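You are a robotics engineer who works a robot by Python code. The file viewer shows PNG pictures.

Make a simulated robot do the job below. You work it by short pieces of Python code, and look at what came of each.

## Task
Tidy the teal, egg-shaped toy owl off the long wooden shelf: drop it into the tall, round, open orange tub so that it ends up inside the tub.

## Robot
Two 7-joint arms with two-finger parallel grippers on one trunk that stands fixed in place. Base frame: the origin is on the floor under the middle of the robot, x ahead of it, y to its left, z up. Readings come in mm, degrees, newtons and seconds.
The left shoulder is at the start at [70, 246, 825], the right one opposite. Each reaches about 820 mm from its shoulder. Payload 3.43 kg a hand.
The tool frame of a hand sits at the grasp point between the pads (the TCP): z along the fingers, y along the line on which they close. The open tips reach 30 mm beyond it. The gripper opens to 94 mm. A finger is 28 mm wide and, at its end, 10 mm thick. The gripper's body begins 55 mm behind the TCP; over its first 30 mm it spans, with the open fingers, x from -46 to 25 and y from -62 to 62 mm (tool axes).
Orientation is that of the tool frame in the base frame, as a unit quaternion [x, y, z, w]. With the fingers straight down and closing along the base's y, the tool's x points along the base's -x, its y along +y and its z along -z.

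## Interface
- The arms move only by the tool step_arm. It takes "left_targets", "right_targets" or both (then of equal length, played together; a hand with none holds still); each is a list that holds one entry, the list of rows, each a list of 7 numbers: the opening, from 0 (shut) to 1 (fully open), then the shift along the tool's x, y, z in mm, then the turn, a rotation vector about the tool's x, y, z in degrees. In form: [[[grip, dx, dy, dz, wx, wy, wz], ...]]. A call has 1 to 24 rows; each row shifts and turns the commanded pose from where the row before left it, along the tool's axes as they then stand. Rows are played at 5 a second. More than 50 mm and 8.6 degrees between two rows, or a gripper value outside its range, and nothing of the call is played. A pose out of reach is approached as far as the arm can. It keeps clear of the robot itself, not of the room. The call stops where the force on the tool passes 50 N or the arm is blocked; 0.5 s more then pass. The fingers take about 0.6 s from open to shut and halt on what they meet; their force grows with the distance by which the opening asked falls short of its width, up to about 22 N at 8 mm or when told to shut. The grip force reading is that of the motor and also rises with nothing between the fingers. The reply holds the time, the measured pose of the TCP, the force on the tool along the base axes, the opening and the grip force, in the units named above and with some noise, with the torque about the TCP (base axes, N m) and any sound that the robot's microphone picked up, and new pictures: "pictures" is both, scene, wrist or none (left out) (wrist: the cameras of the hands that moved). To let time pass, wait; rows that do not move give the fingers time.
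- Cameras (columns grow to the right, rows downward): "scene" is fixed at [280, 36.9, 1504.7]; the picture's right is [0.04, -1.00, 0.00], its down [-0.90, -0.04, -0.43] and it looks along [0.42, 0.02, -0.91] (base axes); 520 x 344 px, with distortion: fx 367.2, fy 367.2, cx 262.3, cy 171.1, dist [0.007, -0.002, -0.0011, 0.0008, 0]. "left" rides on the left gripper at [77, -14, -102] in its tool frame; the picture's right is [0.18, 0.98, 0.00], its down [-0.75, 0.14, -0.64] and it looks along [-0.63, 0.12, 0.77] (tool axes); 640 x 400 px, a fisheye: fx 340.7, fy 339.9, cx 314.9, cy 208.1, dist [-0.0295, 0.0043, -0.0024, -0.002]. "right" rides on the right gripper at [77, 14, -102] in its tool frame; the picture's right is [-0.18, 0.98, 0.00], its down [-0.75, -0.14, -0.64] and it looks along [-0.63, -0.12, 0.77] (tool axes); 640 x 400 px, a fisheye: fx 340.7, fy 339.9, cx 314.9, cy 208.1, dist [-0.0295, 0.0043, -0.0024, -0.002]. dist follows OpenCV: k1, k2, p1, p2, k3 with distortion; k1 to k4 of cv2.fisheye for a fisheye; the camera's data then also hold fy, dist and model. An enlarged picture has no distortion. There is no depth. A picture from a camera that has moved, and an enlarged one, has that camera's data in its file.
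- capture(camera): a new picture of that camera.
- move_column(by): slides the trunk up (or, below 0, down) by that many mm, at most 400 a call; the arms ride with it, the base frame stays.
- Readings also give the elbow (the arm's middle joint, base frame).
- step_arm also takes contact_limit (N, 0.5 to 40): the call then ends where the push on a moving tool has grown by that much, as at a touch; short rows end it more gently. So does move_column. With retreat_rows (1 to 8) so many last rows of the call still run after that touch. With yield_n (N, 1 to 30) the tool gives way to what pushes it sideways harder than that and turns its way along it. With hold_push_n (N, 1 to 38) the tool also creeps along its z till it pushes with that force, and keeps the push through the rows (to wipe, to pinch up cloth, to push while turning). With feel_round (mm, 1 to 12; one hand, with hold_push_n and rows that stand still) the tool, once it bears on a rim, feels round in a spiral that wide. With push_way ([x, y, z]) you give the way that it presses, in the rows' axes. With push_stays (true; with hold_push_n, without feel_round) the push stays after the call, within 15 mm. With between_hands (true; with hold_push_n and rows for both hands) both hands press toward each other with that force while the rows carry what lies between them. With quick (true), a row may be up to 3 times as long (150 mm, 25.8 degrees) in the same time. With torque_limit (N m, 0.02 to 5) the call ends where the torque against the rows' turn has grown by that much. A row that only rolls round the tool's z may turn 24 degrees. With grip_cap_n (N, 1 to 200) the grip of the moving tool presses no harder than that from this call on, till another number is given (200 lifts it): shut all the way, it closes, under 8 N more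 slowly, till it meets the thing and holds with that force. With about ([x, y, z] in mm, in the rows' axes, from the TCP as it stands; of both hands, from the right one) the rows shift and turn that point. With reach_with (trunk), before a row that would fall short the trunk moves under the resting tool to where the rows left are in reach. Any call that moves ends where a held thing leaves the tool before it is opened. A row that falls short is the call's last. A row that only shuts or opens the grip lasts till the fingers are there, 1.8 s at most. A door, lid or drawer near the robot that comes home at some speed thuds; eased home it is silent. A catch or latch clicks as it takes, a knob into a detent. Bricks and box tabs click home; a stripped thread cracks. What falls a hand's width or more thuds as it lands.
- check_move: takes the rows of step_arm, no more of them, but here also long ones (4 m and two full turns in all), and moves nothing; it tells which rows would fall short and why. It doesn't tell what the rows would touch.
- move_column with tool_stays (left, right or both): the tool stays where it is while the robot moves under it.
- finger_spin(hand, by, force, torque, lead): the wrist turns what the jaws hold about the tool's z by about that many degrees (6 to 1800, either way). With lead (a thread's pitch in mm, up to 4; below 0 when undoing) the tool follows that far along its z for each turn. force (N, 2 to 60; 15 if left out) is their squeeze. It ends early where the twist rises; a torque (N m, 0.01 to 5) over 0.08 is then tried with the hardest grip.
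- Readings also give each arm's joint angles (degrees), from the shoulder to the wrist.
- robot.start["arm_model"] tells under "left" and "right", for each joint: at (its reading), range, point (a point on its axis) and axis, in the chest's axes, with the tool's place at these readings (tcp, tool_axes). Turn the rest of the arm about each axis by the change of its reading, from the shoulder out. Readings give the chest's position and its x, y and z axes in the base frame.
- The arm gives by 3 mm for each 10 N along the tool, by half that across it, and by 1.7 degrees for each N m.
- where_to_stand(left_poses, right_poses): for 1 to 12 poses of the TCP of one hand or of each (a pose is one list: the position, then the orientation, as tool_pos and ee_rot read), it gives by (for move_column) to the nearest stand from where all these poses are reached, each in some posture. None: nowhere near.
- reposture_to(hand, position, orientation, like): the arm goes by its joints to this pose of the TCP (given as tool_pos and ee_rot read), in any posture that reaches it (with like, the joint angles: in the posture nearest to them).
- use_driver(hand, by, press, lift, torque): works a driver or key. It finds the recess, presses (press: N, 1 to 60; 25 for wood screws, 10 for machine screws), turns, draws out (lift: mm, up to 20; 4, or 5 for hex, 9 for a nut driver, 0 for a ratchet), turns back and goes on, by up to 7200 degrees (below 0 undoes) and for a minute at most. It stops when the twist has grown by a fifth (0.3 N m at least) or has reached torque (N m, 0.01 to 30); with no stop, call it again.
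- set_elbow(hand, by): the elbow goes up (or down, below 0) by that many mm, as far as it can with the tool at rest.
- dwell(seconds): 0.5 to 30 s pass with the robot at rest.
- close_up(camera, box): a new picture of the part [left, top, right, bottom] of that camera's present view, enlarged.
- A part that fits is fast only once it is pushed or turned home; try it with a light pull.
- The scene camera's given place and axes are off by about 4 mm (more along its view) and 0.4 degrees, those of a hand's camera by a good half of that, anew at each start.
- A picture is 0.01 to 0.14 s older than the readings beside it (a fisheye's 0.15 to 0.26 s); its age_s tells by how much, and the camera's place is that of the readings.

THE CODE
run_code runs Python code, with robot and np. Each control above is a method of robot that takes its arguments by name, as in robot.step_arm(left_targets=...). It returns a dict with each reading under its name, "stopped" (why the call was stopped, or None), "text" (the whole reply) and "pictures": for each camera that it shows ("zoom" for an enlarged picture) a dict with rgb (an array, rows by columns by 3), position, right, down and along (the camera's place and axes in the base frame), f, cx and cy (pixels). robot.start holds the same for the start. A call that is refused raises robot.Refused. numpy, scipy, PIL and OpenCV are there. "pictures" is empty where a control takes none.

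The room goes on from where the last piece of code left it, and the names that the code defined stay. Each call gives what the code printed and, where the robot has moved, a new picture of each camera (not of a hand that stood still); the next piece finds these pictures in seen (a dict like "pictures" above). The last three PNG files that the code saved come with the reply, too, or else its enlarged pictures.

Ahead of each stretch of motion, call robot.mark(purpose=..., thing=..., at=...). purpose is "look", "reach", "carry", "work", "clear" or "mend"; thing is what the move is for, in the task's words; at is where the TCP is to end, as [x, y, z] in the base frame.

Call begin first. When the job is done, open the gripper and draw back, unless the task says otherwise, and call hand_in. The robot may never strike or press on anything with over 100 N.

Request:
begin()

```text
The code runs in /workdir/runs/start0.
t: 0.0
left_tool_pos: [557.0, 210.7, 1020.5]
left_ee_rot: [0.001, 1.0, 0.0, 0.001]
left_contact_force: [-1.1, 0.0, 1.4]
left_wrist_torque: [-0.02, 0.04, 0.03]
left_opening: 94.0
left_grip_force: 0.0
left_joint angles: [141.5, 1.2, 19.0, 25.8, 54.9, -158.4, 77.0]
left_elbow: [273.7, 245.7, 1033.3]
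right_tool_pos: [458.7, -307.6, 1002.8]
right_ee_rot: [-0.001, 1.0, -0.001, 0.0]
right_contact_force: [0.3, -0.1, 0.5]
right_wrist_torque: [0.04, 0.0, -0.01]
right_opening: 93.7
right_grip_force: 0.0
right_joint angles: [153.2, 41.7, 58.1, 73.0, 59.3, 158.7, 138.0]
right_elbow: [188.9, -420.5, 1026.0]
trunk travel left (down, up): [-405.0, 435.0]
chest position: [0.8, 0.4, 824.7]
chest axes: [[1.0, 0.0, -0.0001], [0.0, 1.0, 0.0001], [0.0001, -0.0001, 1.0]]
at 0 s; pictures: scene, right, left
```

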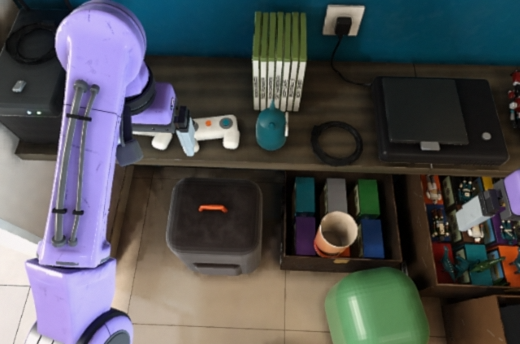

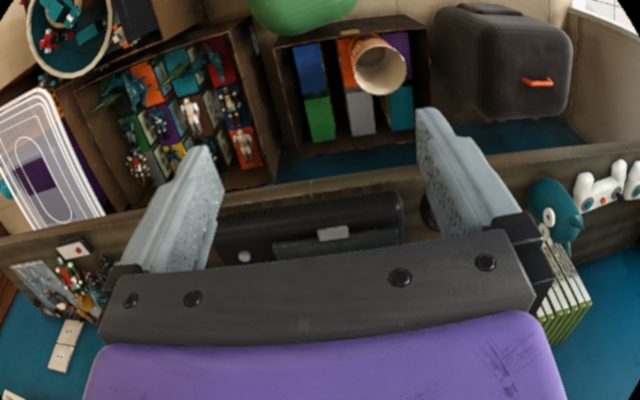

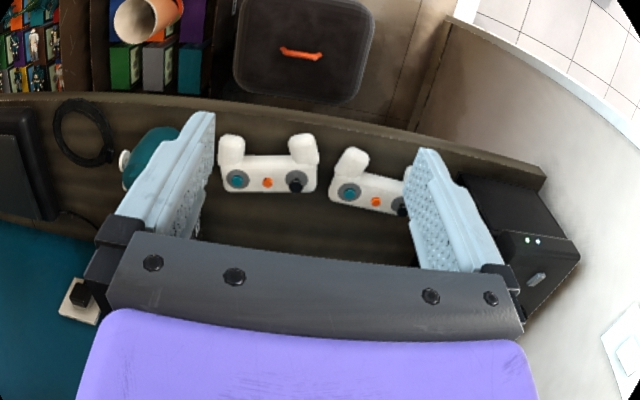

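```python
from PIL import Image
s=robot.start
for k,v in s['pictures'].items(): print(k,{a:b for a,b in v.items() if a!='rgb'})
print(s['arm_model'])
z1=robot.close_up(camera='scene',box=[230,85,320,165])
z2=robot.close_up(camera='scene',box=[270,165,420,285])
z3=robot.close_up(camera='right',box=[500,160,620,280])
for i,z in enumerate([z1,z2,z3]):
    p=z['pictures']['zoom']; print({a:b for a,b in p.items() if a!='rgb'},p['rgb'].shape)
    Image.fromarray(p['rgb']).save(f'z{i}.png')
```

```text
scene {'position': array([ 280. ,   36.9, 1504.7]), 'right': array([ 0.0419, -0.9991,  0.    ]), 'down': array([-0.9043, -0.0379, -0.4252]), 'along': array([ 0.4248,  0.0178, -0.9051]), 'f': 367.2, 'cx': 262.3, 'cy': 171.1, 'fy': 367.2, 'dist': array([ 0.007 , -0.002 , -0.0011,  0.0008,  0.    ]), 'model': 'radial', 'age_s': 0.04}
right {'position': array([ 380.9, -292.5, 1104.8]), 'right': array([1.832e-01, 9.830e-01, 6.000e-04]), 'down': array([ 0.7547, -0.141 ,  0.6407]), 'along': array([ 0.63  , -0.117 , -0.7678]), 'f': 340.7, 'cx': 314.9, 'cy': 208.1, 'fy': 339.9, 'dist': array([-0.0295,  0.0043, -0.0024, -0.002 ]), 'model': 'fisheye', 'age_s': 0.189}
left {'position': array([ 479.9,  195.7, 1122.3]), 'right': array([-1.840e-01,  9.829e-01,  1.000e-04]), 'down': array([0.7523, 0.1408, 0.6435]), 'along': array([ 0.6325,  0.1185, -0.7654]), 'f': 340.7, 'cx': 314.9, 'cy': 208.1, 'fy': 339.9, 'dist': array([-0.0295,  0.0043, -0.0024, -0.002 ]), 'model': 'fisheye', 'age_s': 0.197}
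{'left': {'at': [141.45, 1.17, 18.97, 25.84, 54.94, -158.37, 76.97], 'range': [[-66.0, 170.0], [-23.0, 147.0], [-147.0, 147.0], [2.0, 144.0], [-164.0, 164.0], [-164.0, 164.0], [-172.0, 172.0]], 'point': [[69.9, 177.1, 0.1], [69.9, 246.3, 0.1], [124.0, 248.1, 68.0], [272.3, 242.6, 209.2], [355.2, 238.4, 283.0], [556.4, 210.4, 385.1], [556.6, 210.4, 330.1]], 'axis': [[0.0, -1.0, 0.0001], [-0.7822, 0.0, 0.623], [-0.6229, -0.0205, -0.782], [0.2422, 0.9455, -0.2177], [-0.8848, 0.1232, -0.4493], [-0.8451, -0.1951, 0.4977], [-0.0028, -0.0005, 1.0]], 'slides': [False, False, False, False, False, False, False], 'tcp': [557.0, 210.5, 195.1], 'tool_axes': [[-1.0, 0.0005, -0.0028], [0.0005, 1.0, 0.0005], [0.0028, 0.0005, -1.0]]}, 'right': {'at': [153.15, 41.72, 58.11, 73.0, 59.34, 158.72, 138.04], 'range': [[-66.0, 170.0], [-23.0, 147.0], [-147.0, 147.0], [2.0, 144.0], [-164.0, 164.0], [-164.0, 164.0], [-172.0, 172.0]], 'point': [[69.9, -177.0, 0.1], [69.9, -246.2, 0.1], [99.2, -304.0, 58.0], [189.0, -420.1, 200.8], [277.2, -400.4, 265.5], [457.6, -306.8, 367.5], [457.6, -306.8, 312.5]], 'axis': [[0.0, -1.0, 0.0001], [0.8923, 0.0, -0.4515], [0.337, -0.6654, 0.6661], [-0.5989, 0.3943, 0.697], [0.7932, 0.4115, 0.4488], [0.5794, 0.6437, -0.4999], [0.0003, 0.0002, -1.0]], 'slides': [False, False, False, False, False, False, False], 'tcp': [457.6, -306.8, 177.5], 'tool_axes': [[-1.0, 0.0004, -0.0003], [0.0004, 1.0, 0.0002], [0.0003, 0.0002, -1.0]]}}
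{'position': array([ 280. ,   36.9, 1504.7]), 'right': array([ 0.0419, -0.9991,  0.    ]), 'down': array([-0.9043, -0.0379, -0.4252]), 'along': array([ 0.4248,  0.0178, -0.9051]), 'f': 1593.4, 'cx': 204.9, 'cy': 373.0, 'age_s': 0.04} (347, 520, 3)
{'position': array([ 280. ,   36.9, 1504.7]), 'right': array([ 0.0419, -0.9991,  0.    ]), 'down': array([-0.9043, -0.0379, -0.4252]), 'along': array([ 0.4248,  0.0178, -0.9051]), 'f': 1060.8, 'cx': 21.6, 'cy': 17.5, 'age_s': 0.04} (347, 520, 3)
{'position': array([ 380.9, -292.5, 1104.8]), 'right': array([1.832e-01, 9.830e-01, 6.000e-04]), 'down': array([ 0.7547, -0.141 ,  0.6407]), 'along': array([ 0.63  , -0.117 , -0.7678]), 'f': 871.3, 'cx': -532.3, 'cy': 272.6, 'age_s': 0.189} (640, 640, 3)
at 0 s; pictures: z0.png, z1.png, z2.png
```

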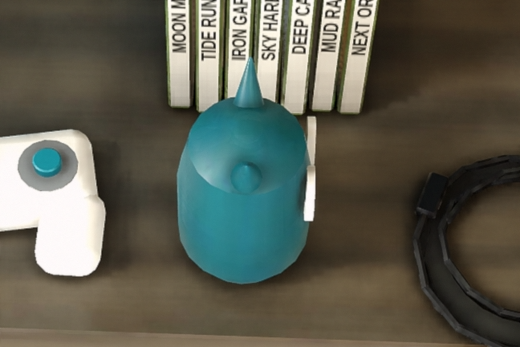

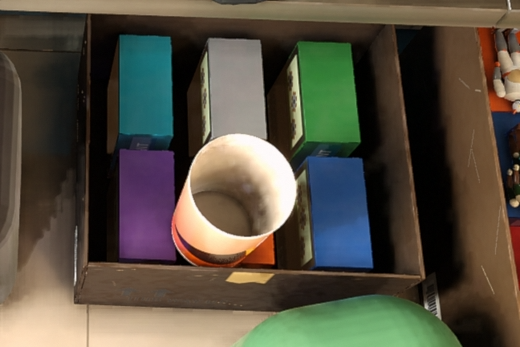

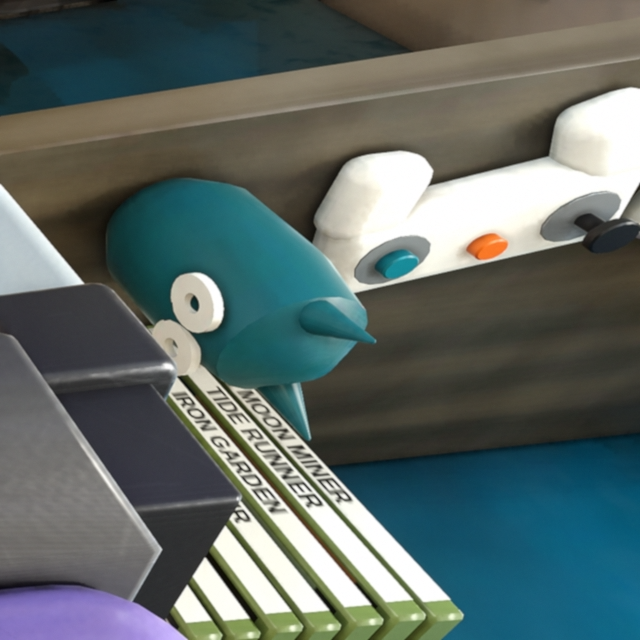

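```python
Z={'s_owl':z1['pictures']['zoom'],'s_tub':z2['pictures']['zoom'],'r_owl':z3['pictures']['zoom']}
def zoom(name,cam,box):
    p=robot.close_up(camera=cam,box=box)['pictures']['zoom']; Z[name]=p
    print(name,{a:b for a,b in p.items() if a!='rgb'},p['rgb'].shape)
    Image.fromarray(p['rgb']).save(name+'.png'); return p
zoom('l_owl','left',[100,100,220,220])
zoom('l_tub','left',[90,0,210,100])
zoom('r_tub','right',[320,10,430,120])
```

```text
l_owl {'position': array([ 479.9,  195.7, 1122.3]), 'right': array([-1.840e-01,  9.829e-01,  1.000e-04]), 'down': array([0.7523, 0.1408, 0.6435]), 'along': array([ 0.6325,  0.1185, -0.7654]), 'f': 1303.5, 'cx': 1013.7, 'cy': 548.7, 'age_s': 0.197} (640, 640, 3)
l_tub {'position': array([ 479.9,  195.7, 1122.3]), 'right': array([-1.840e-01,  9.829e-01,  1.000e-04]), 'down': array([0.7523, 0.1408, 0.6435]), 'along': array([ 0.6325,  0.1185, -0.7654]), 'f': 1005.3, 'cx': 973.5, 'cy': 943.6, 'age_s': 0.197} (640, 640, 3)
r_tub {'position': array([ 380.9, -292.5, 1104.8]), 'right': array([1.832e-01, 9.830e-01, 6.000e-04]), 'down': array([ 0.7547, -0.141 ,  0.6407]), 'along': array([ 0.63  , -0.117 , -0.7678]), 'f': 1463.2, 'cx': 10.6, 'cy': 1028.8, 'age_s': 0.189} (640, 640, 3)
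at 0 s; pictures: l_owl.png, l_tub.png, r_tub.png
```

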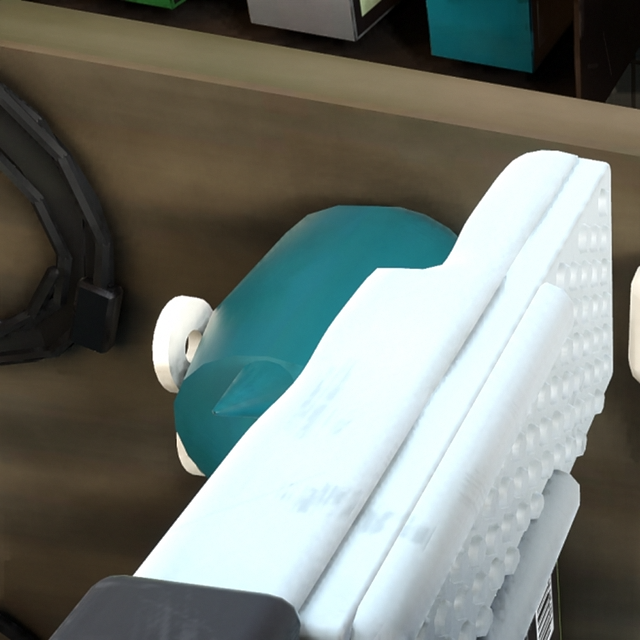

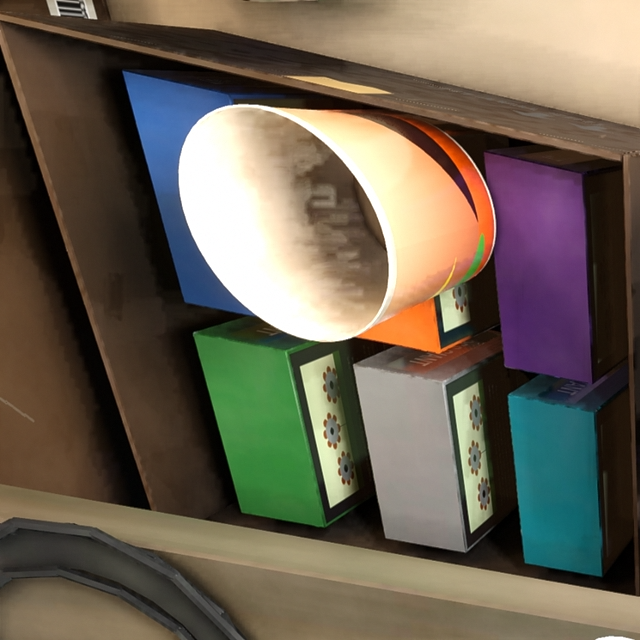

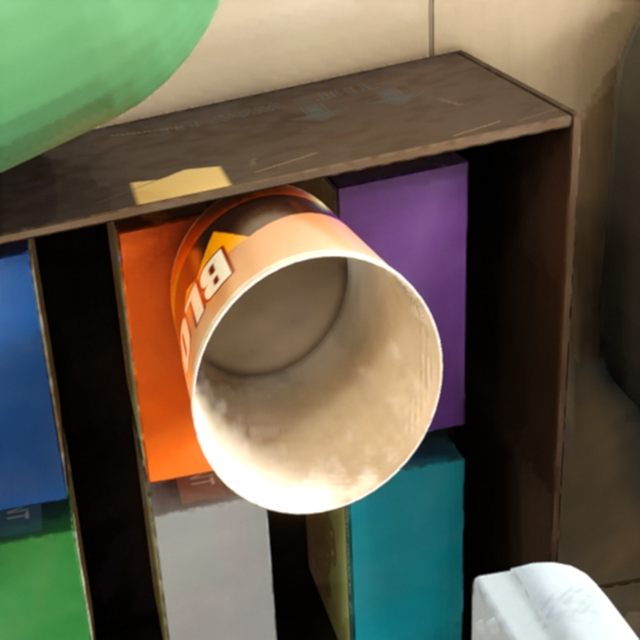

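```python
from scipy.optimize import least_squares
from scipy.spatial.transform import Rotation as R
import cv2
def ray(p,u,v):
    if 'model' in p:
        K=np.array([[p['f'],0,p['cx']],[0,p['fy'],p['cy']],[0,0,1]])
        pt=np.array([[[u,v]]],float)
        x,y=(cv2.fisheye.undistortPoints(pt,K,np.array(p['dist'])) if p['model']=='fisheye' else cv2.undistortPoints(pt,K,np.array(p['dist'])))[0,0]
    else: x,y=(u-p['cx'])/p['f'],(v-p['cy'])/p['f']
    d=p['along']+x*p['right']+y*p['down']; return np.array(p['position']),d/np.linalg.norm(d)
def proj(p,P):
    Q=np.atleast_2d(P)-p['position']; c=np.stack([Q@p['right'],Q@p['down'],Q@p['along']],1)
    if 'model' in p:
        K=np.array([[p['f'],0,p['cx']],[0,p['fy'],p['cy']],[0,0,1]])
        if p['model']=='fisheye': return cv2.fisheye.projectPoints(c[None],np.zeros(3),np.zeros(3),K,np.array(p['dist']))[0].reshape(-1,2)
        return cv2.projectPoints(c,np.zeros(3),np.zeros(3),K,np.array(p['dist']))[0].reshape(-1,2)
    return c[:,:2]/c[:,2:]*p['f']+[p['cx'],p['cy']]
def tri(*obs):
    A=np.zeros((3,3));b=np.zeros(3);rs=[]
    for n,u,v in obs:
        o,d=ray(Z[n],u,v);M=np.eye(3)-np.outer(d,d);A+=M;b+=M@o;rs.append((o,M))
    P=np.linalg.solve(A,b);return P.round(1),[round(np.linalg.norm(M@(P-o)),1) for o,M in rs]
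def onz(n,u,v,z):
    o,d=ray(Z[n],u,v);return o+d*(z-o[2])/d[2]
print('near ear tip',tri(('s_owl',246,168),('r_owl',376,341),('l_owl',213,413)))
print('far ear tip',tri(('s_owl',251,56),('r_owl',309,441)))
print('near eye',tri(('s_owl',313,193),('r_owl',193,303),('l_owl',172,343)))
print('far eye',tri(('s_owl',314,143),('r_owl',170,348)))
print('teal btn',tri(('s_owl',47,159),('r_owl',400,265)))
rim={'s_tub':[(241,134),(296,188),(243,238),(189,184),(205,148),(281,151),(279,224),(205,221)],
'l_tub':[(240,104),(179,180),(325,341),(394,265),(300,123),(360,190),(205,258),(260,318),(375,322),(195,130)],
'r_tub':[(330,252),(442,370),(303,514),(192,395),(235,295),(410,285),(410,455),(225,478)]}
def res(x):
    r=[]
    for n,pts in rim.items():
        for u,v in pts:
            P=onz(n,u,v,x[2]); r.append(np.hypot(P[0]-x[0],P[1]-x[1])-x[3])
    return r
f=least_squares(res,[500,-170,400,55]);print(f.x,np.round(f.fun,1))
base={'s_tub':[(172,228),(180,252),(195,265)],'l_tub':[(495,230),(480,170),(450,132),(480,272)],'r_tub':[(170,295),(185,240),(230,197),(290,186),(330,208)]}
def res2(x):
    r=[]
    for n,pts in base.items():
        for u,v in pts:
            P=onz(n,u,v,x[2]); r.append(np.hypot(P[0]-x[0],P[1]-x[1])-x[3])
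    return r
f2=least_squares(res2,[500,-170,200,55]);print(f2.x,np.round(f2.fun,1))
```

```text
near ear tip (array([699.6,  32.4, 846.7]), [np.float64(2.1), np.float64(1.3), np.float64(1.9)])
far ear tip (array([767.8,  34.1, 843.8]), [np.float64(0.2), np.float64(0.2)])
near eye (array([716.2,  -3.4, 797.7]), [np.float64(2.7), np.float64(1.6), np.float64(2.1)])
far eye (array([751.4,  -1.2, 792.1]), [np.float64(0.1), np.float64(0.1)])
teal btn (array([766.3, 146.7, 742.4]), [np.float64(0.9), np.float64(0.9)])
[ 611.93165961 -189.96601448  396.36900449   57.13815607] [ 0.1 -3.1  1.1  3.5  0.6 -0.5 -3.9  3.8 -0.6  1.5  0.6  0.4 -2.  -5.4
  2.   2.3  0.1 -0.8  2.2 -1.2 -1.1  1.6  2.9  0.1 -2.5 -1.6]
[-4.42756217e+06  1.02012386e+06  5.86676894e+02  4.54409163e+06] [-10.1 -28.8 -36.4  18.2  -0.9  -8.9  36.7  27.   10.8  -1.8  -5.6  -0.1]
at 0 s; pictures: none, as the robot has not moved
```

```python
zoom('s_tub2','scene',[305,203,370,263])
zoom('s_mid','scene',[170,0,400,190])
zoom('r_mid','right',[420,120,640,330])
```

```text
s_tub2 {'position': array([ 280. ,   36.9, 1504.7]), 'right': array([ 0.0419, -0.9991,  0.    ]), 'down': array([-0.9043, -0.0379, -0.4252]), 'along': array([ 0.4248,  0.0178, -0.9051]), 'f': 2121.6, 'cx': -174.2, 'cy': -184.4, 'age_s': 0.04} (347, 520, 3)
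s_mid {'position': array([ 280. ,   36.9, 1504.7]), 'right': array([ 0.0419, -0.9991,  0.    ]), 'down': array([-0.9043, -0.0379, -0.4252]), 'along': array([ 0.4248,  0.0178, -0.9051]), 'f': 671.7, 'cx': 218.6, 'cy': 312.0, 'age_s': 0.04} (347, 520, 3)
r_mid {'position': array([ 380.9, -292.5, 1104.8]), 'right': array([1.832e-01, 9.830e-01, 6.000e-04]), 'down': array([ 0.7547, -0.141 ,  0.6407]), 'along': array([ 0.63  , -0.117 , -0.7678]), 'f': 480.7, 'cx': -154.0, 'cy': 273.4, 'age_s': 0.189} (640, 640, 3)
at 0 s; pictures: s_tub2.png, s_mid.png, r_mid.png
```

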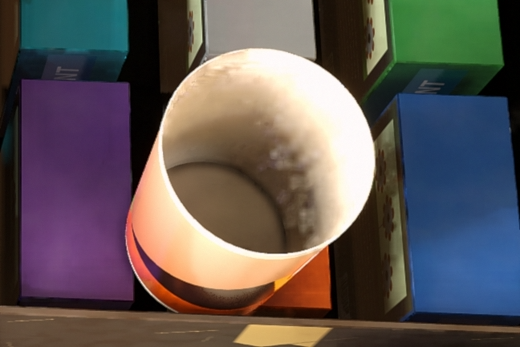

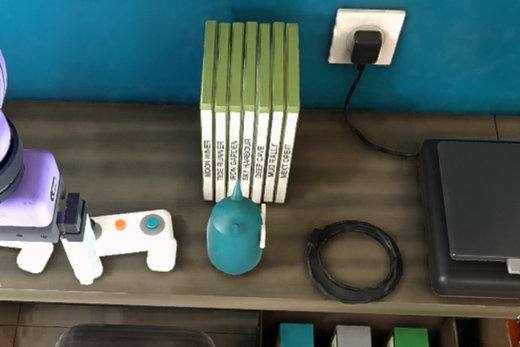

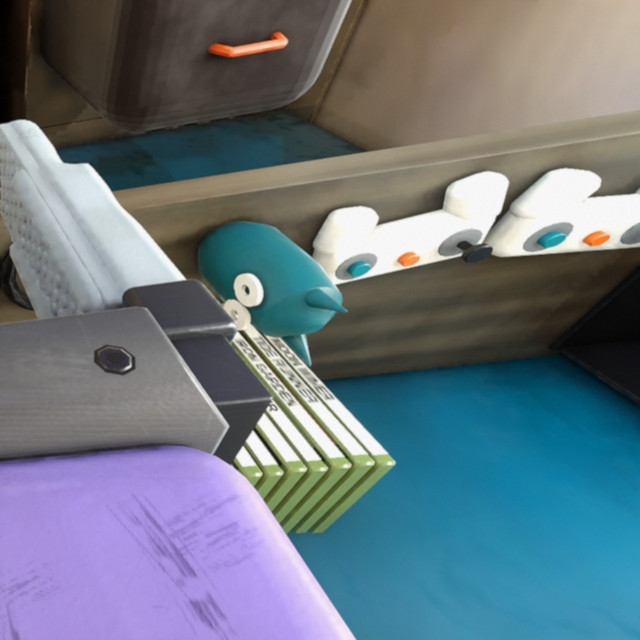

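```python
print('case top left front',tri(('s_mid',200,107),('r_mid',394,463)))
print('case top left back',tri(('s_mid',206,21),('r_mid',323,533)))
print('joystick',tri(('s_mid',121,223),('r_mid',409,258)))
for z in [700,710,715,720,725]:
    print(z,'case bottom',onz('s_owl',168,108,z).round(),onz('s_owl',360,112,z).round(),'edge s',onz('s_owl',10,329,z).round(),onz('s_owl',410,344,z).round(),'edge r',onz('r_owl',0,154,z).round(),onz('r_owl',630,51,z).round(),'edge l',onz('l_owl',0,44,z).round(),onz('l_owl',630,147,z).round())
# owl silhouettes
def mask(n):
    im=Z[n]['rgb'].astype(int); hsv=cv2.cvtColor(Z[n]['rgb'],cv2.COLOR_RGB2HSV)
    m=((hsv[...,0]>80)&(hsv[...,0]<102)&(hsv[...,1]>70)&(hsv[...,2]>25)).astype(np.uint8)
    return m
seeds={'s_owl':(240,230),'r_owl':(220,240),'l_owl':(320,260)}
C={}
for n,(u,v) in seeds.items():
    m=mask(n); m=cv2.morphologyEx(m,cv2.MORPH_OPEN,np.ones((3,3),np.uint8)); k,l=cv2.connectedComponents(m); mm=(l==l[v,u]).astype(np.uint8)
    c=max(cv2.findContours(mm,cv2.RETR_EXTERNAL,cv2.CHAIN_APPROX_NONE)[0],key=len)[:,0]; C[n]=c
    print(n,c.min(0),c.max(0))
# max radius at each height about axis
from matplotlib.path import Path
```

```text
case top left front (array([825.9,  80.5, 901.9]), [np.float64(1.7), np.float64(1.7)])
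case top left back (array([961.2,  80.6, 903.7]), [np.float64(0.9), np.float64(0.9)])
joystick (array([762.8, 188.5, 740.5]), [np.float64(1.9), np.float64(1.9)])
700 case bottom [834.  82. 700.] [836. -34. 700.] edge s [681. 164. 700.] [681. -62. 700.] edge r [684. -54. 700.] [678. 243. 700.] edge l [681. -96. 700.] [679. 102. 700.]
710 case bottom [827.  82. 710.] [829. -33. 710.] edge s [676. 162. 710.] [676. -61. 710.] edge r [676. -60. 710.] [671. 230. 710.] edge l [677. -89. 710.] [674. 104. 710.]
715 case bottom [823.  82. 715.] [825. -32. 715.] edge s [673. 162. 715.] [673. -60. 715.] edge r [672. -63. 715.] [667. 223. 715.] edge l [674. -85. 715.] [672. 105. 715.]
720 case bottom [820.  81. 720.] [822. -32. 720.] edge s [671. 161. 720.] [671. -59. 720.] edge r [669. -66. 720.] [663. 217. 720.] edge l [672. -82. 720.] [670. 106. 720.]
725 case bottom [817.  81. 725.] [818. -31. 725.] edge s [668. 160. 725.] [668. -59. 725.] edge r [665. -69. 725.] [660. 210. 725.] edge l [670. -79. 725.] [667. 107. 725.]
s_owl [178  58] [307 283]
r_owl [107 178] [374 440]
l_owl [174 205] [457 477]
Traceback (most recent call last):
  File "code5", line 19, in <module>
    from matplotlib.path import Path
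ModuleNotFoundError: No module named 'matplotlib'
at 0 s; pictures: none, as the robot has not moved
```

```python
from scipy.spatial import ConvexHull
th=np.linspace(0,2*np.pi,48,endpoint=False)
def owlpts(x):
    cx,cy,k=x[:3]; zs=[712,x[3],x[4],x[5],x[6]]; rs=[x[7],x[8],x[9],x[10],2]
    return np.concatenate([np.stack([cx+k*r*np.cos(th),cy+r*np.sin(th),0*th+z],1) for z,r in zip(zs,rs)])
def sel(n):
    c=C[n].astype(float);u,v=c.T
    if n=='s_owl': m=~((v<104)&(u>228)&(u<270))&~((u>298)&(v<225))
    if n=='r_owl': m=((v<295)&~((u>165)&(u<230)&(v>265)))|((v>375)&(u>222)&(u<255))|((v>352)&(v<378)&(u>315))
    if n=='l_owl': m=((v<228)|((v<295)&(u<310)))|((v>400)&(v<425)&(u<185))
    return c[m][::4]
def res3(x):
    r=[];P=owlpts(x)
    for i,n in enumerate(C):
        h=ConvexHull(proj(Z[n],P)+x[11+2*i:13+2*i]);c=sel(n)
        r+=list((c@h.equations[:,:2].T+h.equations[:,2]).max(1))
    r+=list(x[11:]*0.7)
    r+=list((x[3:11]-x0[3:11])*0.1)
    return r
x0=np.array([733,33,1.05,730,765,812,830,25,34,35,29,0,0,0,0,0,0.])
f3=least_squares(res3,x0,loss='soft_l1');print(f3.x.round(2),np.abs(f3.fun).mean())
ims=[]
for i,n in enumerate(C):
    im=Z[n]['rgb'].copy()
    for u,v in proj(Z[n],owlpts(f3.x))+f3.x[11+2*i:13+2*i]: cv2.circle(im,(int(u),int(v)),1,(255,0,0),-1)
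    ims.append(cv2.copyMakeBorder(im,0,640-im.shape[0],0,0,0))
Image.fromarray(np.hstack(ims)).save('o.png')
rim['s_tub2']=[(258,48),(375,155),(277,258),(159,145),(185,77),(340,78),(345,227),(190,218)]
rim.pop('s_tub',None)
f=least_squares(res,[600,-170,400,55],loss='soft_l1');print(f.x,np.round(f.fun,1))
print('purple',tri(('s_tub2',130,83),('r_tub',465,425),('l_tub',503,368)),tri(('s_tub2',22,80),('r_tub',465,425),('l_tub',592,383)),tri(('s_tub2',130,83),('l_tub',503,368)))
print('orange',tri(('r_tub',150,482),('l_tub',358,337)), 'blue',tri(('s_tub2',397,94),('r_tub',67,498)))
for z in (200,220,240):
  f2=least_squares(lambda x:res2([x[0],x[1],z,x[2]]),[612,-190,55]);print(z,f2.x,np.round(f2.fun,1))
ims=[]
for n in rim:
    im=Z[n]['rgb'].copy()
    for z,r in ((f.x[2],f.x[3]),(220,f.x[3])):
      for u,v in proj(Z[n],np.stack([f.x[0]+r*np.cos(th),f.x[1]+r*np.sin(th),0*th+z],1)): cv2.circle(im,(int(u),int(v)),2,(0,0,255),-1)
    ims.append(cv2.copyMakeBorder(im,0,640-im.shape[0],0,0,0))
Image.fromarray(np.hstack(ims)).save('t.png')
```

```text
[ 7.3391e+02  3.1390e+01  9.7000e-01  7.2890e+02  7.6649e+02  8.1344e+02
  8.3392e+02  2.5050e+01  3.4790e+01  3.6660e+01  3.0640e+01 -6.2800e+00
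 -8.5000e-01  4.2500e+00 -2.5500e+00 -6.9300e+00 -2.8000e-01] 0.6531592680021987
[ 612.11503785 -190.3100018   395.02400027   57.50767262] [-0.9  1.5  0.4 -0.2 -2.4 -6.   2.1  2.3 -0.4 -0.8  1.7 -0.9 -1.2  0.8
  2.2  0.1 -2.2 -2.2  0.4 -3.2  0.9  4.   3.3 -0.5 -3.6  2.8]
purple (array([ 674.9, -110.9,  316.8]), [np.float64(13.7), np.float64(9.8), np.float64(11.7)]) (array([710.9, -74.9, 199.7]), [np.float64(3.8), np.float64(1.5), np.float64(2.7)]) (array([ 705.8, -137.9,  223.5]), [np.float64(2.4), np.float64(2.4)])
orange (array([ 715.7, -265.9,  184.5]), [np.float64(0.9), np.float64(0.9)]) blue (array([ 720.4, -318.6,  170.8]), [np.float64(0.2), np.float64(0.2)])
200 [ 611.31584989 -190.44616436   50.9081237 ] [ 3.2  2.7  1.2 -2.9 -2.7 -1.1 -0.4  0.9 -0.  -1.2 -0.1  0.4]
220 [ 610.45056585 -189.34942092   54.23176672] [ 1.6  2.9  1.9 -0.4  0.2 -0.2 -1.2  0.3  0.8 -0.6 -1.7 -3.7]
240 [ 610.16451508 -188.05400932   58.0351517 ] [-0.3  2.9  2.5  1.5  2.8  1.1 -2.1 -0.2  1.7  0.2 -2.8 -7.3]
at 0 s; pictures: o.png, t.png
```

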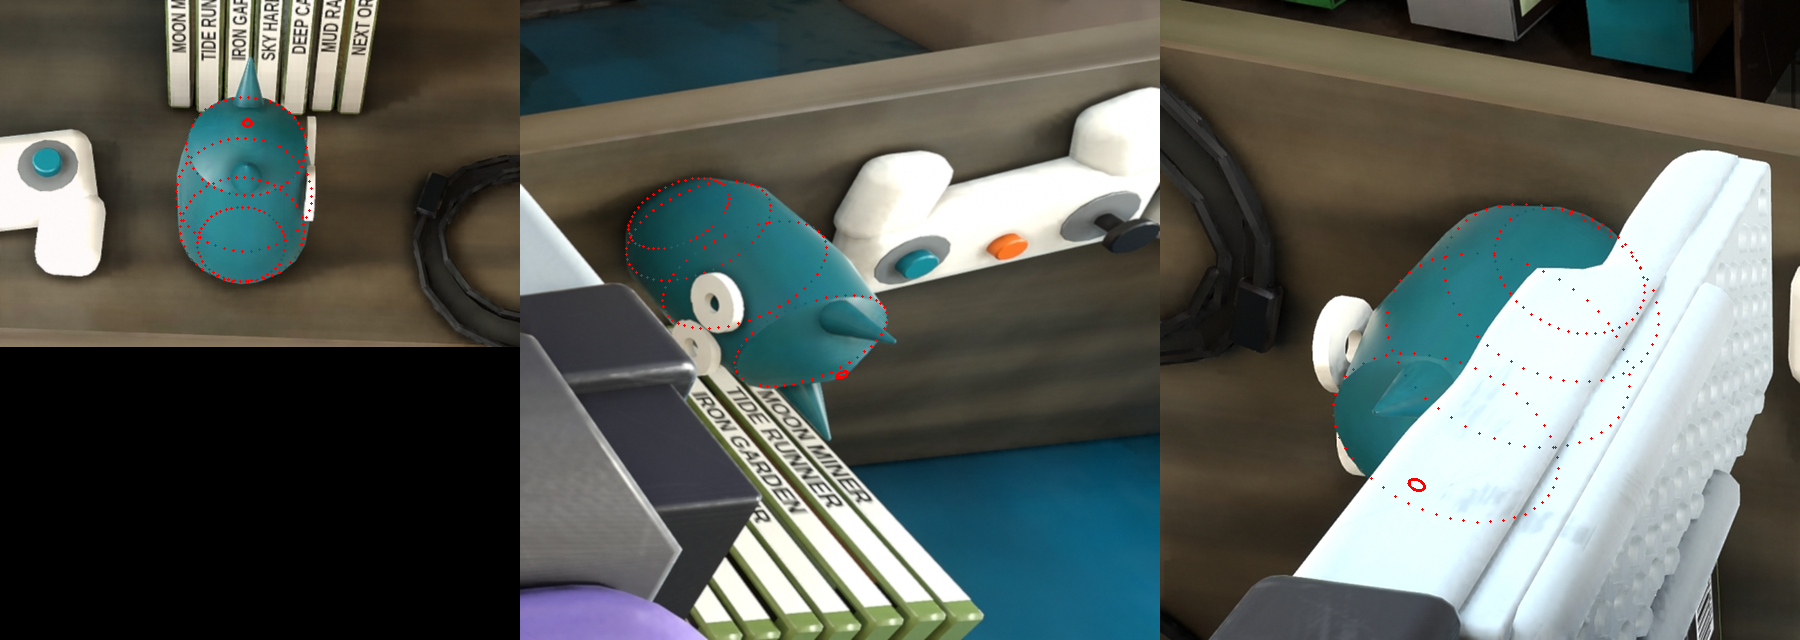

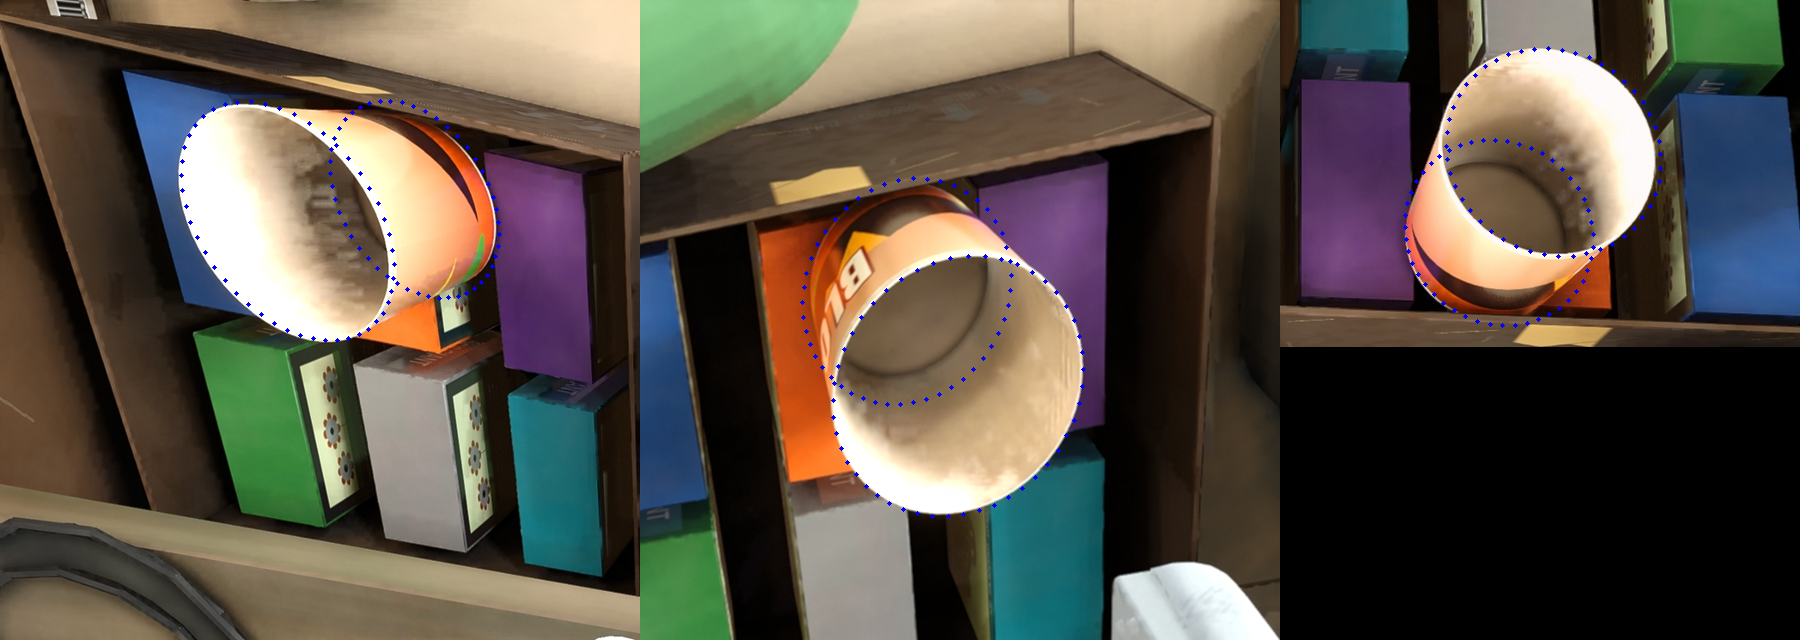

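```python
Z['scene']=robot.start['pictures']['scene'];Z['right']=robot.start['pictures']['right'];Z['left']=robot.start['pictures']['left']
print('orange corner',onz('l_tub',440,352,190).round(),onz('l_tub',358,337,190).round())
for z in (150,200,250,300,350,400):
    print(z,'green',[onz('scene',u,v,z).round()[:2] for u,v in [(325,305),(345,277),(382,267),(412,280),(428,325)]],[onz('right',u,v,z).round()[:2] for u,v in [(356,2),(335,23),(290,36),(260,24),(248,2)]])
def Rt(t,yaw=0): return R.from_euler('z',yaw,degrees=True)*R.from_euler('y',180-t,degrees=True)
print(Rt(62).as_matrix().round(2))
def rows_from(p0,R0,poses):
    rows=[]
    for g,p,Q in poses:
        rows.append([float(g),*map(float,R0.inv().apply(np.array(p)-p0)),*map(float,(R0.inv()*Q).as_rotvec(degrees=True))]);p0=np.array(p,float);R0=Q
    return rows
def cur(r): return np.array(r['right_tool_pos'],float),R.from_quat(r['right_ee_rot'])
last=robot.start
RG=Rt(62,2); zt=RG.apply([0,0,1]); G=np.array([734,32,768])-12*zt; PRE=G-95*zt
RD=Rt(62,2); D=np.array([601,-190,425])
print(G,PRE)
p0,R0=cur(last)
poses=[(1,PRE,RG),(1,G,RG),(1,G+[-10,0,40],RG),(1,[590,-40,800],RG),(1,[570,-150,650],RD),(1,D+[0,0,90],RD),(1,D,RD)]
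print(robot.check_move(right_targets=[rows_from(p0,R0,poses)])['text'])
print(robot.where_to_stand(right_poses=[[*map(float,p),*map(float,Q.as_quat())] for g,p,Q in poses])['text'])
```

```text
orange corner [ 714. -200.  190.] [ 715. -263.  190.]
150 green [array([ 411., -176.]), array([ 509., -250.]), array([ 550., -386.]), array([ 508., -488.]), array([ 361., -523.])] [array([ 476., -198.]), array([ 529., -264.]), array([ 544., -392.]), array([ 490., -465.]), array([ 418., -482.])]
200 green [array([ 406., -168.]), array([ 500., -240.]), array([ 540., -370.]), array([ 500., -469.]), array([ 358., -502.])] [array([ 471., -203.]), array([ 521., -265.]), array([ 535., -387.]), array([ 484., -456.]), array([ 416., -472.])]
250 green [array([ 401., -160.]), array([ 492., -229.]), array([ 530., -355.]), array([ 492., -450.]), array([ 355., -482.])] [array([ 466., -208.]), array([ 513., -267.]), array([ 526., -382.]), array([ 478., -447.]), array([ 414., -462.])]
300 green [array([ 396., -152.]), array([ 483., -219.]), array([ 520., -339.]), array([ 483., -430.]), array([ 352., -461.])] [array([ 461., -213.]), array([ 505., -268.]), array([ 518., -376.]), array([ 473., -438.]), array([ 412., -453.])]
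350 green [array([ 391., -144.]), array([ 475., -208.]), array([ 510., -324.]), array([ 475., -411.]), array([ 349., -440.])] [array([ 456., -218.]), array([ 498., -270.]), array([ 509., -371.]), array([ 467., -429.]), array([ 410., -443.])]
400 green [array([ 387., -136.]), array([ 466., -197.]), array([ 500., -308.]), array([ 466., -392.]), array([ 346., -420.])] [array([ 451., -223.]), array([ 490., -271.]), array([ 501., -366.]), array([ 461., -420.]), array([ 408., -433.])]
[[-0.47  0.    0.88]
 [ 0.    1.    0.  ]
 [-0.88  0.   -0.47]]
[723.4110833   31.63022688 773.63365875] [639.58215942  28.70285635 818.23345722]
right hand would fall short: row 1, 2, 3, 4, 5, 6, 7 (row 1: joint 3, 7 at its end (1 is at the shoulder); short by 31.0 mm and 4.0 degrees; another posture of the arm reaches the last pose; with reach_with the robot looks for a place from which the rows are in reach)
by: 100.0
at 0 s; pictures: scene
```

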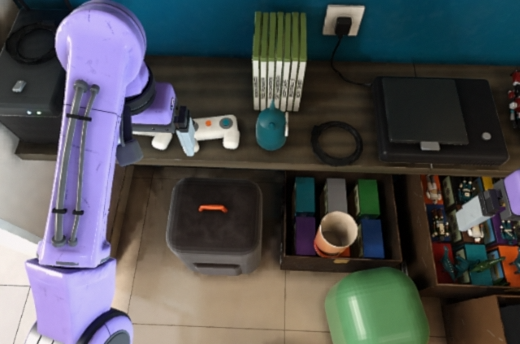

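```python
AM=robot.start['arm_model']
def fk(h,q,cz=824.7,full=False):
    m=AM[h];Rm=np.eye(3);t=np.zeros(3);pts=[]
    for i in range(7):
        a=np.array(m['axis'][i]);a=a/np.linalg.norm(a);p=np.array(m['point'][i]);pts.append(Rm@p+t+[0.8,.4,cz])
        Ri=R.from_rotvec(a*np.radians(q[i]-m['at'][i])).as_matrix()
        t=t+Rm@(p-Ri@p);Rm=Rm@Ri
    P=Rm@m['tcp']+t+[0.8,.4,cz];Q=R.from_matrix(Rm@np.array(m['tool_axes']).T)
    return (P,Q,np.array(pts)) if full else (P,Q)
def ik(h,p,Q,q0,cz=824.7,w=0.02):
    lo,hi=np.array(AM[h]['range']).T
    def r(q):
        P,S=fk(h,q,cz);return np.r_[P-p,3*(S*Q.inv()).as_rotvec(degrees=True),w*(q-q0)]
    s=least_squares(r,np.clip(q0,lo+1,hi-1),bounds=(lo,hi),max_nfev=60);return s.x,np.linalg.norm(s.fun[:6])
rng=np.random.default_rng(0)
for h in ('right','left'):
  lo,hi=np.array(AM[h]['range']).T
  for nm,p,Q in (('PRE',PRE,RG),('G',G,RG),('D',D,RD)):
    print(h,nm)
    for k in range(7):
        q0=np.array(AM[h]['at']) if k==0 else rng.uniform(lo,hi)
        q,e=ik(h,p,Q,q0)
        if e<3 or k==0: print('  ',k,q.round(),round(e,1),fk(h,q,full=True)[2][3].round())
```

```text
right PRE
   0 [ 54. -14. 147.  88. -49. 110. 172.] 14.0 [ 311. -162.  684.]
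   5 [ 106.   14.   86.   88.   19.   88. -125.] 0.0 [ 349. -289.  900.]
   6 [  87.   13.  106.   88.   -2.  100. -143.] 0.0 [ 360. -281.  818.]
right G
   0 [ 63. -10. 147.  68. -29.  93. 172.] 47.7 [ 333. -178.  718.]
   1 [ 111.    2.   65.   66.   40.   61. -113.] 0.3 [ 347. -231.  917.]
   4 [133. -23.  18.  66.  95.  27. -95.] 0.1 [ 281. -124.  985.]
right D
   0 [ 10.  25. 145.  90. 164. -41.  71.] 8.9 [ 140. -353.  563.]
   4 [  22.   36.  127.   91.  -32.   48. -118.] 0.0 [ 181. -398.  603.]
left PRE
   0 [145.   2.  40.  95. -93. -51. 117.] 0.1 [ 257.  239. 1048.]
   2 [ 129.   16.   59.   95.   41.   70. -104.] 0.0 [302. 300. 993.]
   3 [  77.   17.  118.   95.  -14.  108. -153.] 0.0 [351. 306. 774.]
   4 [ 101.   23.   90.   95. -112.  -94.  107.] 0.0 [344. 332. 879.]
   5 [ 134.   12.   53.   95.   46.   65. -100.] 0.1 [ 291.  286. 1011.]
   6 [  83.   20.  111.   95. -121. -105.   99.] 0.0 [352. 318. 802.]
left G
   0 [138. -23.  11.  74. -74. -21. 105.] 0.1 [ 268.  128. 1003.]
   1 [131.  -5.  33.  74. -93. -41. 109.] 0.0 [304. 205. 994.]
   2 [ 102.   15.   79.   74.   23.   72. -122.] 0.0 [353. 293. 879.]
   4 [ 117.    9.   57.   74.   41.   60. -107.] 0.1 [337. 268. 941.]
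   5 [  70.    7.  126.   74. -144.  -89.   77.] 0.0 [349. 261. 741.]
   6 [ 101.   15.   80.   74.   22.   73. -122.] 0.1 [353. 293. 877.]
left D
   0 [  55.  -23.   78.   35. -164.  -63.  120.] 30.7 [277. 107. 675.]
at 0 s; pictures: none, as the robot has not moved
```

```python
FL=R.from_euler('z',180,degrees=True)
RG=Rt(60,2)*FL; zt=RG.apply([0,0,1]); G=np.array([734,32,768])-10*zt; PRE=G-100*zt
RD=RG; D=np.array([603,-190,425])
p0,R0=cur(last)
rv=(R0.inv()*RG).as_rotvec(degrees=True);n=np.linalg.norm(rv)
opts=[rv,rv/n*(n-360)]
for rv in opts:
    print(rv.round(1))
    N=12
    poses=[(1,p0+(PRE-p0)*s,R0*R.from_rotvec(rv*s,degrees=True)) for s in np.arange(1,N+1)/N]
    poses+=[(1,G,RG),(1,G+[-10,0,40],RG),(1,[590,-40,800],RG),(1,[570,-150,650],RD),(1,D+[0,0,90],RD),(1,D,RD)]
    print(robot.check_move(right_targets=[rows_from(p0,R0,poses)])['text'])
    q=np.array(AM['right']['at'])
    for g,p,Q in poses:
        q,e=ik('right',np.array(p),Q,q);pts=fk('right',q,full=True)[2];print('  ',np.round(p),q.round(),round(e,1),pts[3].round(),pts[5].round())
```

```text
[-89.2   1.6 154.5]
right hand would fall short: row 2, 3, 4, 5, 6, 7, 8, 9, 10, 11, 12, 13, 14, 15, 16, 17, 18 (row 2: joint 6, 7 at its end (1 is at the shoulder); short by 7.0 mm and 3.0 degrees; another posture of the arm reaches the last pose; with reach_with the robot looks for a place from which the rows are in reach)
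   [ 474. -280.  988.] [143.  44.  72.  73.  63. 153. 162.] 0.0 [ 215. -429.  999.] [ 472. -304. 1176.]
   [ 489. -252.  973.] [121.  45. 102.  74.  42. 164. 172.] 8.4 [ 261. -430.  946.] [ 486. -299. 1159.]
   [ 504. -224.  958.] [119.  38. 102.  63.  42. 164. 172.] 50.4 [ 283. -401.  949.] [ 529. -293. 1151.]
   [ 519. -196.  943.] [128.  21.  73.  36.  64. 164. 172.] 87.1 [ 298. -324.  989.] [ 590. -275. 1148.]
   [ 534. -167.  928.] [145. -10. -24.  49. 164. 148. 172.] 92.2 [ 258. -206. 1044.] [ 579. -257. 1128.]
   [ 549. -139.  913.] [137. -16. -37.  43. 164. 164. 172.] 119.4 [ 280. -185. 1018.] [ 597. -231. 1119.]
   [ 564. -111.  898.] [137. -18. -37.  46. 164. 164. 172.] 155.9 [ 278. -173. 1015.] [ 599. -220. 1102.]
   [579. -83. 883.] [137. -20. -37.  49. 164. 164. 172.] 199.6 [ 278. -163. 1012.] [ 602. -211. 1085.]
   [594. -55. 868.] [136. -21. -36.  51. 164. 164. 172.] 246.8 [ 279. -156. 1007.] [ 606. -204. 1068.]
   [609. -27. 853.] [135. -22. -35.  52. 164. 164. 172.] 295.9 [ 282. -154. 1003.] [ 611. -199. 1049.]
   [624.   1. 838.] [133. -21. -33.  52. 164. 164. 172.] 345.9 [ 288. -158.  997.] [ 620. -200. 1026.]
   [639.  29. 823.] [128. -14. -24.  46. 164. 164. 172.] 396.3 [ 312. -189.  977.] [ 647. -215.  980.]
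   [725.  32. 773.] [ 76. -16. 147.   2. 164.  35. 172.] 218.1 [ 341. -148.  781.] [652. -63. 685.]
   [715.  32. 813.] [ 79. -17. 147.   2. 164.  35. 172.] 230.0 [ 343. -147.  796.] [658. -59. 719.]
   [590 -40 800] [ 68. -13. 147.   2. 164.  73. 172.] 296.3 [ 338. -165.  744.] [ 638. -100.  607.]
   [ 570 -150  650] [ 51.  -2. 147.   2. 164.  86. 172.] 265.0 [ 311. -220.  662.] [ 562. -220.  440.]
   [ 603 -190  515] [ 44.   3. 147.   2. 164.  76. 172.] 190.4 [ 289. -245.  632.] [ 508. -272.  379.]
   [ 603 -190  425] [ 39.   3. 147.   2. 164.  69. 172.] 150.0 [ 272. -245.  615.] [ 470. -273.  345.]
[  90.8   -1.7 -157.2]
every row is in reach
   [ 474. -280.  988.] [151.  37.  59.  75.  59. 154. 131.] 0.0 [ 204. -400. 1033.] [ 470. -254. 1176.]
   [ 489. -252.  973.] [148.  33.  60.  77.  59. 149. 126.] 0.0 [ 218. -381. 1037.] [ 477. -203. 1156.]
   [ 504. -224.  958.] [146.  29.  62.  79.  58. 143. 121.] 0.0 [ 230. -362. 1038.] [ 478. -156. 1134.]
   [ 519. -196.  943.] [144.  25.  63.  82.  56. 137. 116.] 0.0 [ 242. -345. 1038.] [ 475. -113. 1109.]
   [ 534. -167.  928.] [142.  22.  64.  84.  54. 130. 112.] 0.0 [ 253. -328. 1036.] [ 470.  -76. 1082.]
   [ 549. -139.  913.] [140.  19.  65.  86.  52. 124. 107.] 0.0 [ 263. -314. 1033.] [ 463.  -46. 1055.]
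   [ 564. -111.  898.] [138.  17.  66.  88.  50. 117. 103.] 0.0 [ 272. -302. 1027.] [ 457.  -22. 1027.]
   [579. -83. 883.] [135.  15.  66.  90.  47. 109.  98.] 0.0 [ 281. -292. 1020.] [ 452.   -4. 1001.]
   [594. -55. 868.] [133.  13.  66.  91.  45. 101.  92.] 0.0 [ 290. -285. 1012.] [451.   8. 976.]
   [609. -27. 853.] [130.  12.  66.  91.  43.  92.  86.] 0.0 [ 299. -279. 1002.] [453.  15. 954.]
   [624.   1. 838.] [127.  11.  66.  90.  42.  82.  78.] 0.0 [ 309. -274.  990.] [461.  20. 934.]
   [639.  29. 823.] [124.  10.  66.  87.  42.  72.  69.] 0.0 [ 318. -269.  976.] [474.  23. 918.]
   [725.  32. 773.] [111.   2.  65.  64.  43.  61.  63.] 0.0 [ 347. -228.  916.] [561.  26. 868.]
   [715.  32. 813.] [115.   3.  67.  65.  46.  64.  60.] 0.0 [ 339. -233.  936.] [551.  26. 908.]
   [590 -40 800] [128.  25.  63. 109.  35.  75.  75.] 0.0 [ 296. -343.  981.] [426. -46. 895.]
   [ 570 -150  650] [115.  43.  49. 122.   5.  70.  89.] 0.0 [ 285. -425.  905.] [ 406. -156.  745.]
   [ 603 -190  515] [ 95.  40.  46. 105. -13.  61. 103.] 0.0 [ 307. -416.  827.] [ 439. -196.  610.]
   [ 603 -190  425] [ 82.  33.  47.  91. -23.  60. 112.] 0.0 [ 319. -387.  769.] [ 439. -196.  520.]
at 0 s; pictures: scene
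```

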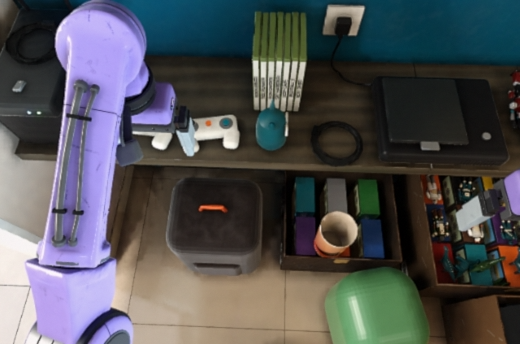

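```python
rv=opts[1]
w=np.array([.45,.85]+[1]*19+[.75,.5,.25]);ss=np.cumsum(w)/w.sum()
poses=[(1,p0+(PRE-p0)*s,R0*R.from_rotvec(rv*s,degrees=True)) for s in ss]
rows=rows_from(p0,R0,poses)
robot.mark(purpose='reach',thing='teal toy owl',at=[float(v) for v in G])
last=robot.step_arm(right_targets=[rows],pictures='both');print(last['text'])
zoom('r_pre','right',[200,20,440,260])
zoom('s_pre','scene',[215,85,335,205])
```

```text
t: 5.3
left_tool_pos: [557.2, 210.6, 1020.3]
left_ee_rot: [0.001, 1.0, 0.0, 0.001]
left_contact_force: [0.5, -0.4, 0.1]
left_wrist_torque: [-0.02, -0.02, 0.01]
left_opening: 94.0
left_grip_force: 0.1
left_joint angles: [141.4, 1.1, 19.0, 25.7, 55.0, -158.5, 77.0]
left_elbow: [272.7, 245.1, 1036.4]
right_tool_pos: [638.5, 30.2, 823.2]
right_ee_rot: [0.867, 0.014, 0.498, -0.009]
right_contact_force: [0.1, -0.5, 0.2]
right_wrist_torque: [0.03, 0.04, 0.04]
right_opening: 93.7
right_grip_force: 0.1
right_joint angles: [123.0, 10.0, 67.0, 86.8, 41.6, 72.9, 68.0]
right_elbow: [317.0, -268.4, 974.7]
right joints allow a turn about the tool's z of: [170.0, -260.0]
trunk travel left (down, up): [-405.0, 435.0]
chest position: [0.8, 0.4, 824.7]
chest axes: [[1.0, 0.0, -0.0002], [0.0, 1.0, 0.0001], [0.0002, -0.0001, 1.0]]
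r_pre {'position': array([589.7,  13. , 941. ]), 'right': array([-0.0601, -0.9849, -0.1619]), 'down': array([-0.9376,  0.1114, -0.3294]), 'along': array([ 0.3424,  0.132 , -0.9302]), 'f': 760.7, 'cx': 304.7, 'cy': 510.7, 'age_s': 0.172} (640, 640, 3)
s_pre {'position': array([ 280. ,   36.9, 1504.7]), 'right': array([ 0.0419, -0.9991,  0.    ]), 'down': array([-0.9043, -0.0379, -0.4252]), 'along': array([ 0.4248,  0.0178, -0.9051]), 'f': 1061.5, 'cx': 223.3, 'cy': 248.4, 'age_s': 0.056} (347, 520, 3)
at 5 s; pictures: scene, right, r_pre.png, s_pre.png
```

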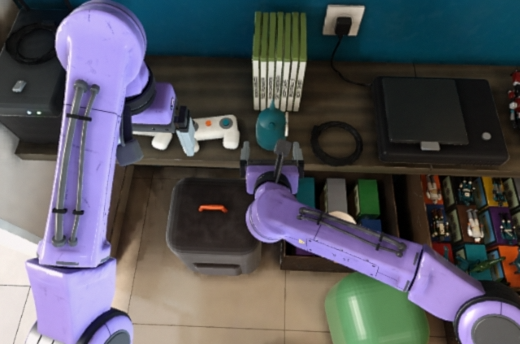

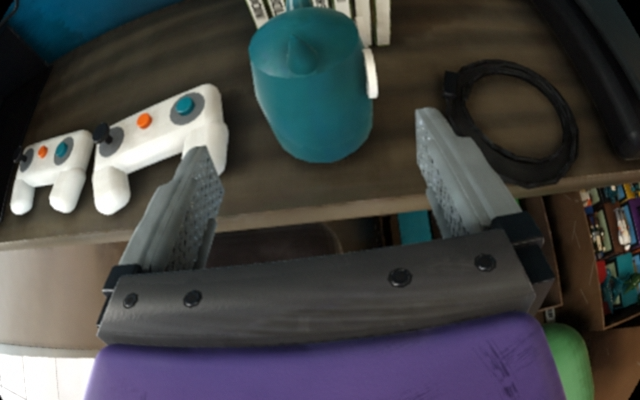

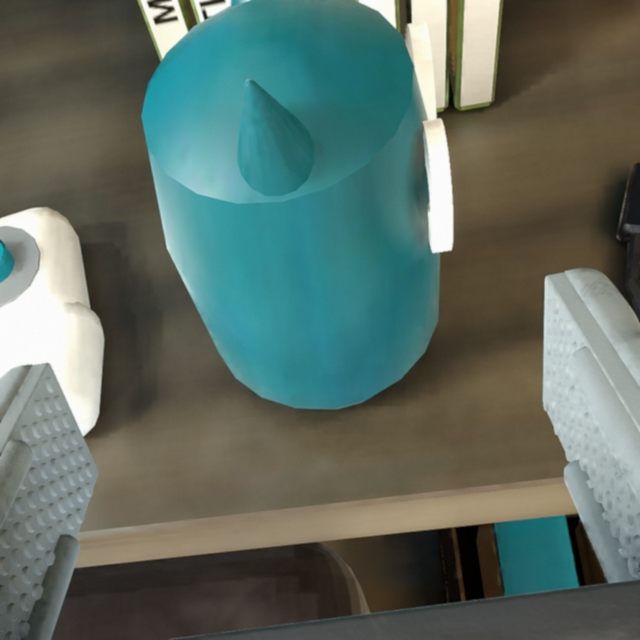

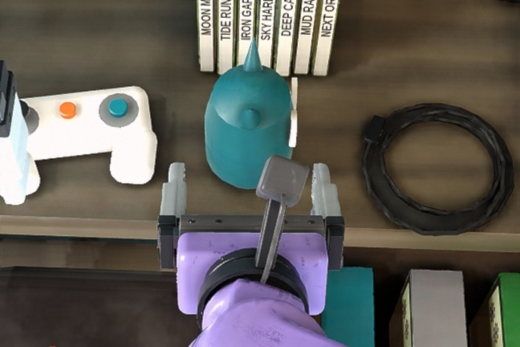

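```python
print(tri(('r_pre',249,79),('r_owl',376,341),('l_owl',213,413),('s_owl',246,168)),tri(('r_pre',249,79),('r_owl',376,341)))
print(onz('r_pre',166,245,766).round(1),onz('r_pre',141,115,813).round(1),onz('r_pre',413,75,813).round(1),onz('r_pre',452,200,797).round(1),onz('r_pre',438,315,729).round(1))
im=Z['r_pre']['rgb'].copy()
for u,v in proj(Z['r_pre'],owlpts(f3.x)): cv2.circle(im,(int(u),int(v)),2,(255,0,0),-1)
Image.fromarray(im).save('o.png')
```

```text
(array([699.7,  31.9, 847.3]), [np.float64(2.0), np.float64(1.8), np.float64(1.2), np.float64(2.6)]) (array([699.3,  30.8, 847.6]), [np.float64(1.7), np.float64(1.7)])
[741.4  73.7 766. ] [738.7  63.6 813. ] [735.5   0.9 813. ] [714.   -5.1 797. ] [728.7  -3.8 729. ]
at 5 s; pictures: o.png
```

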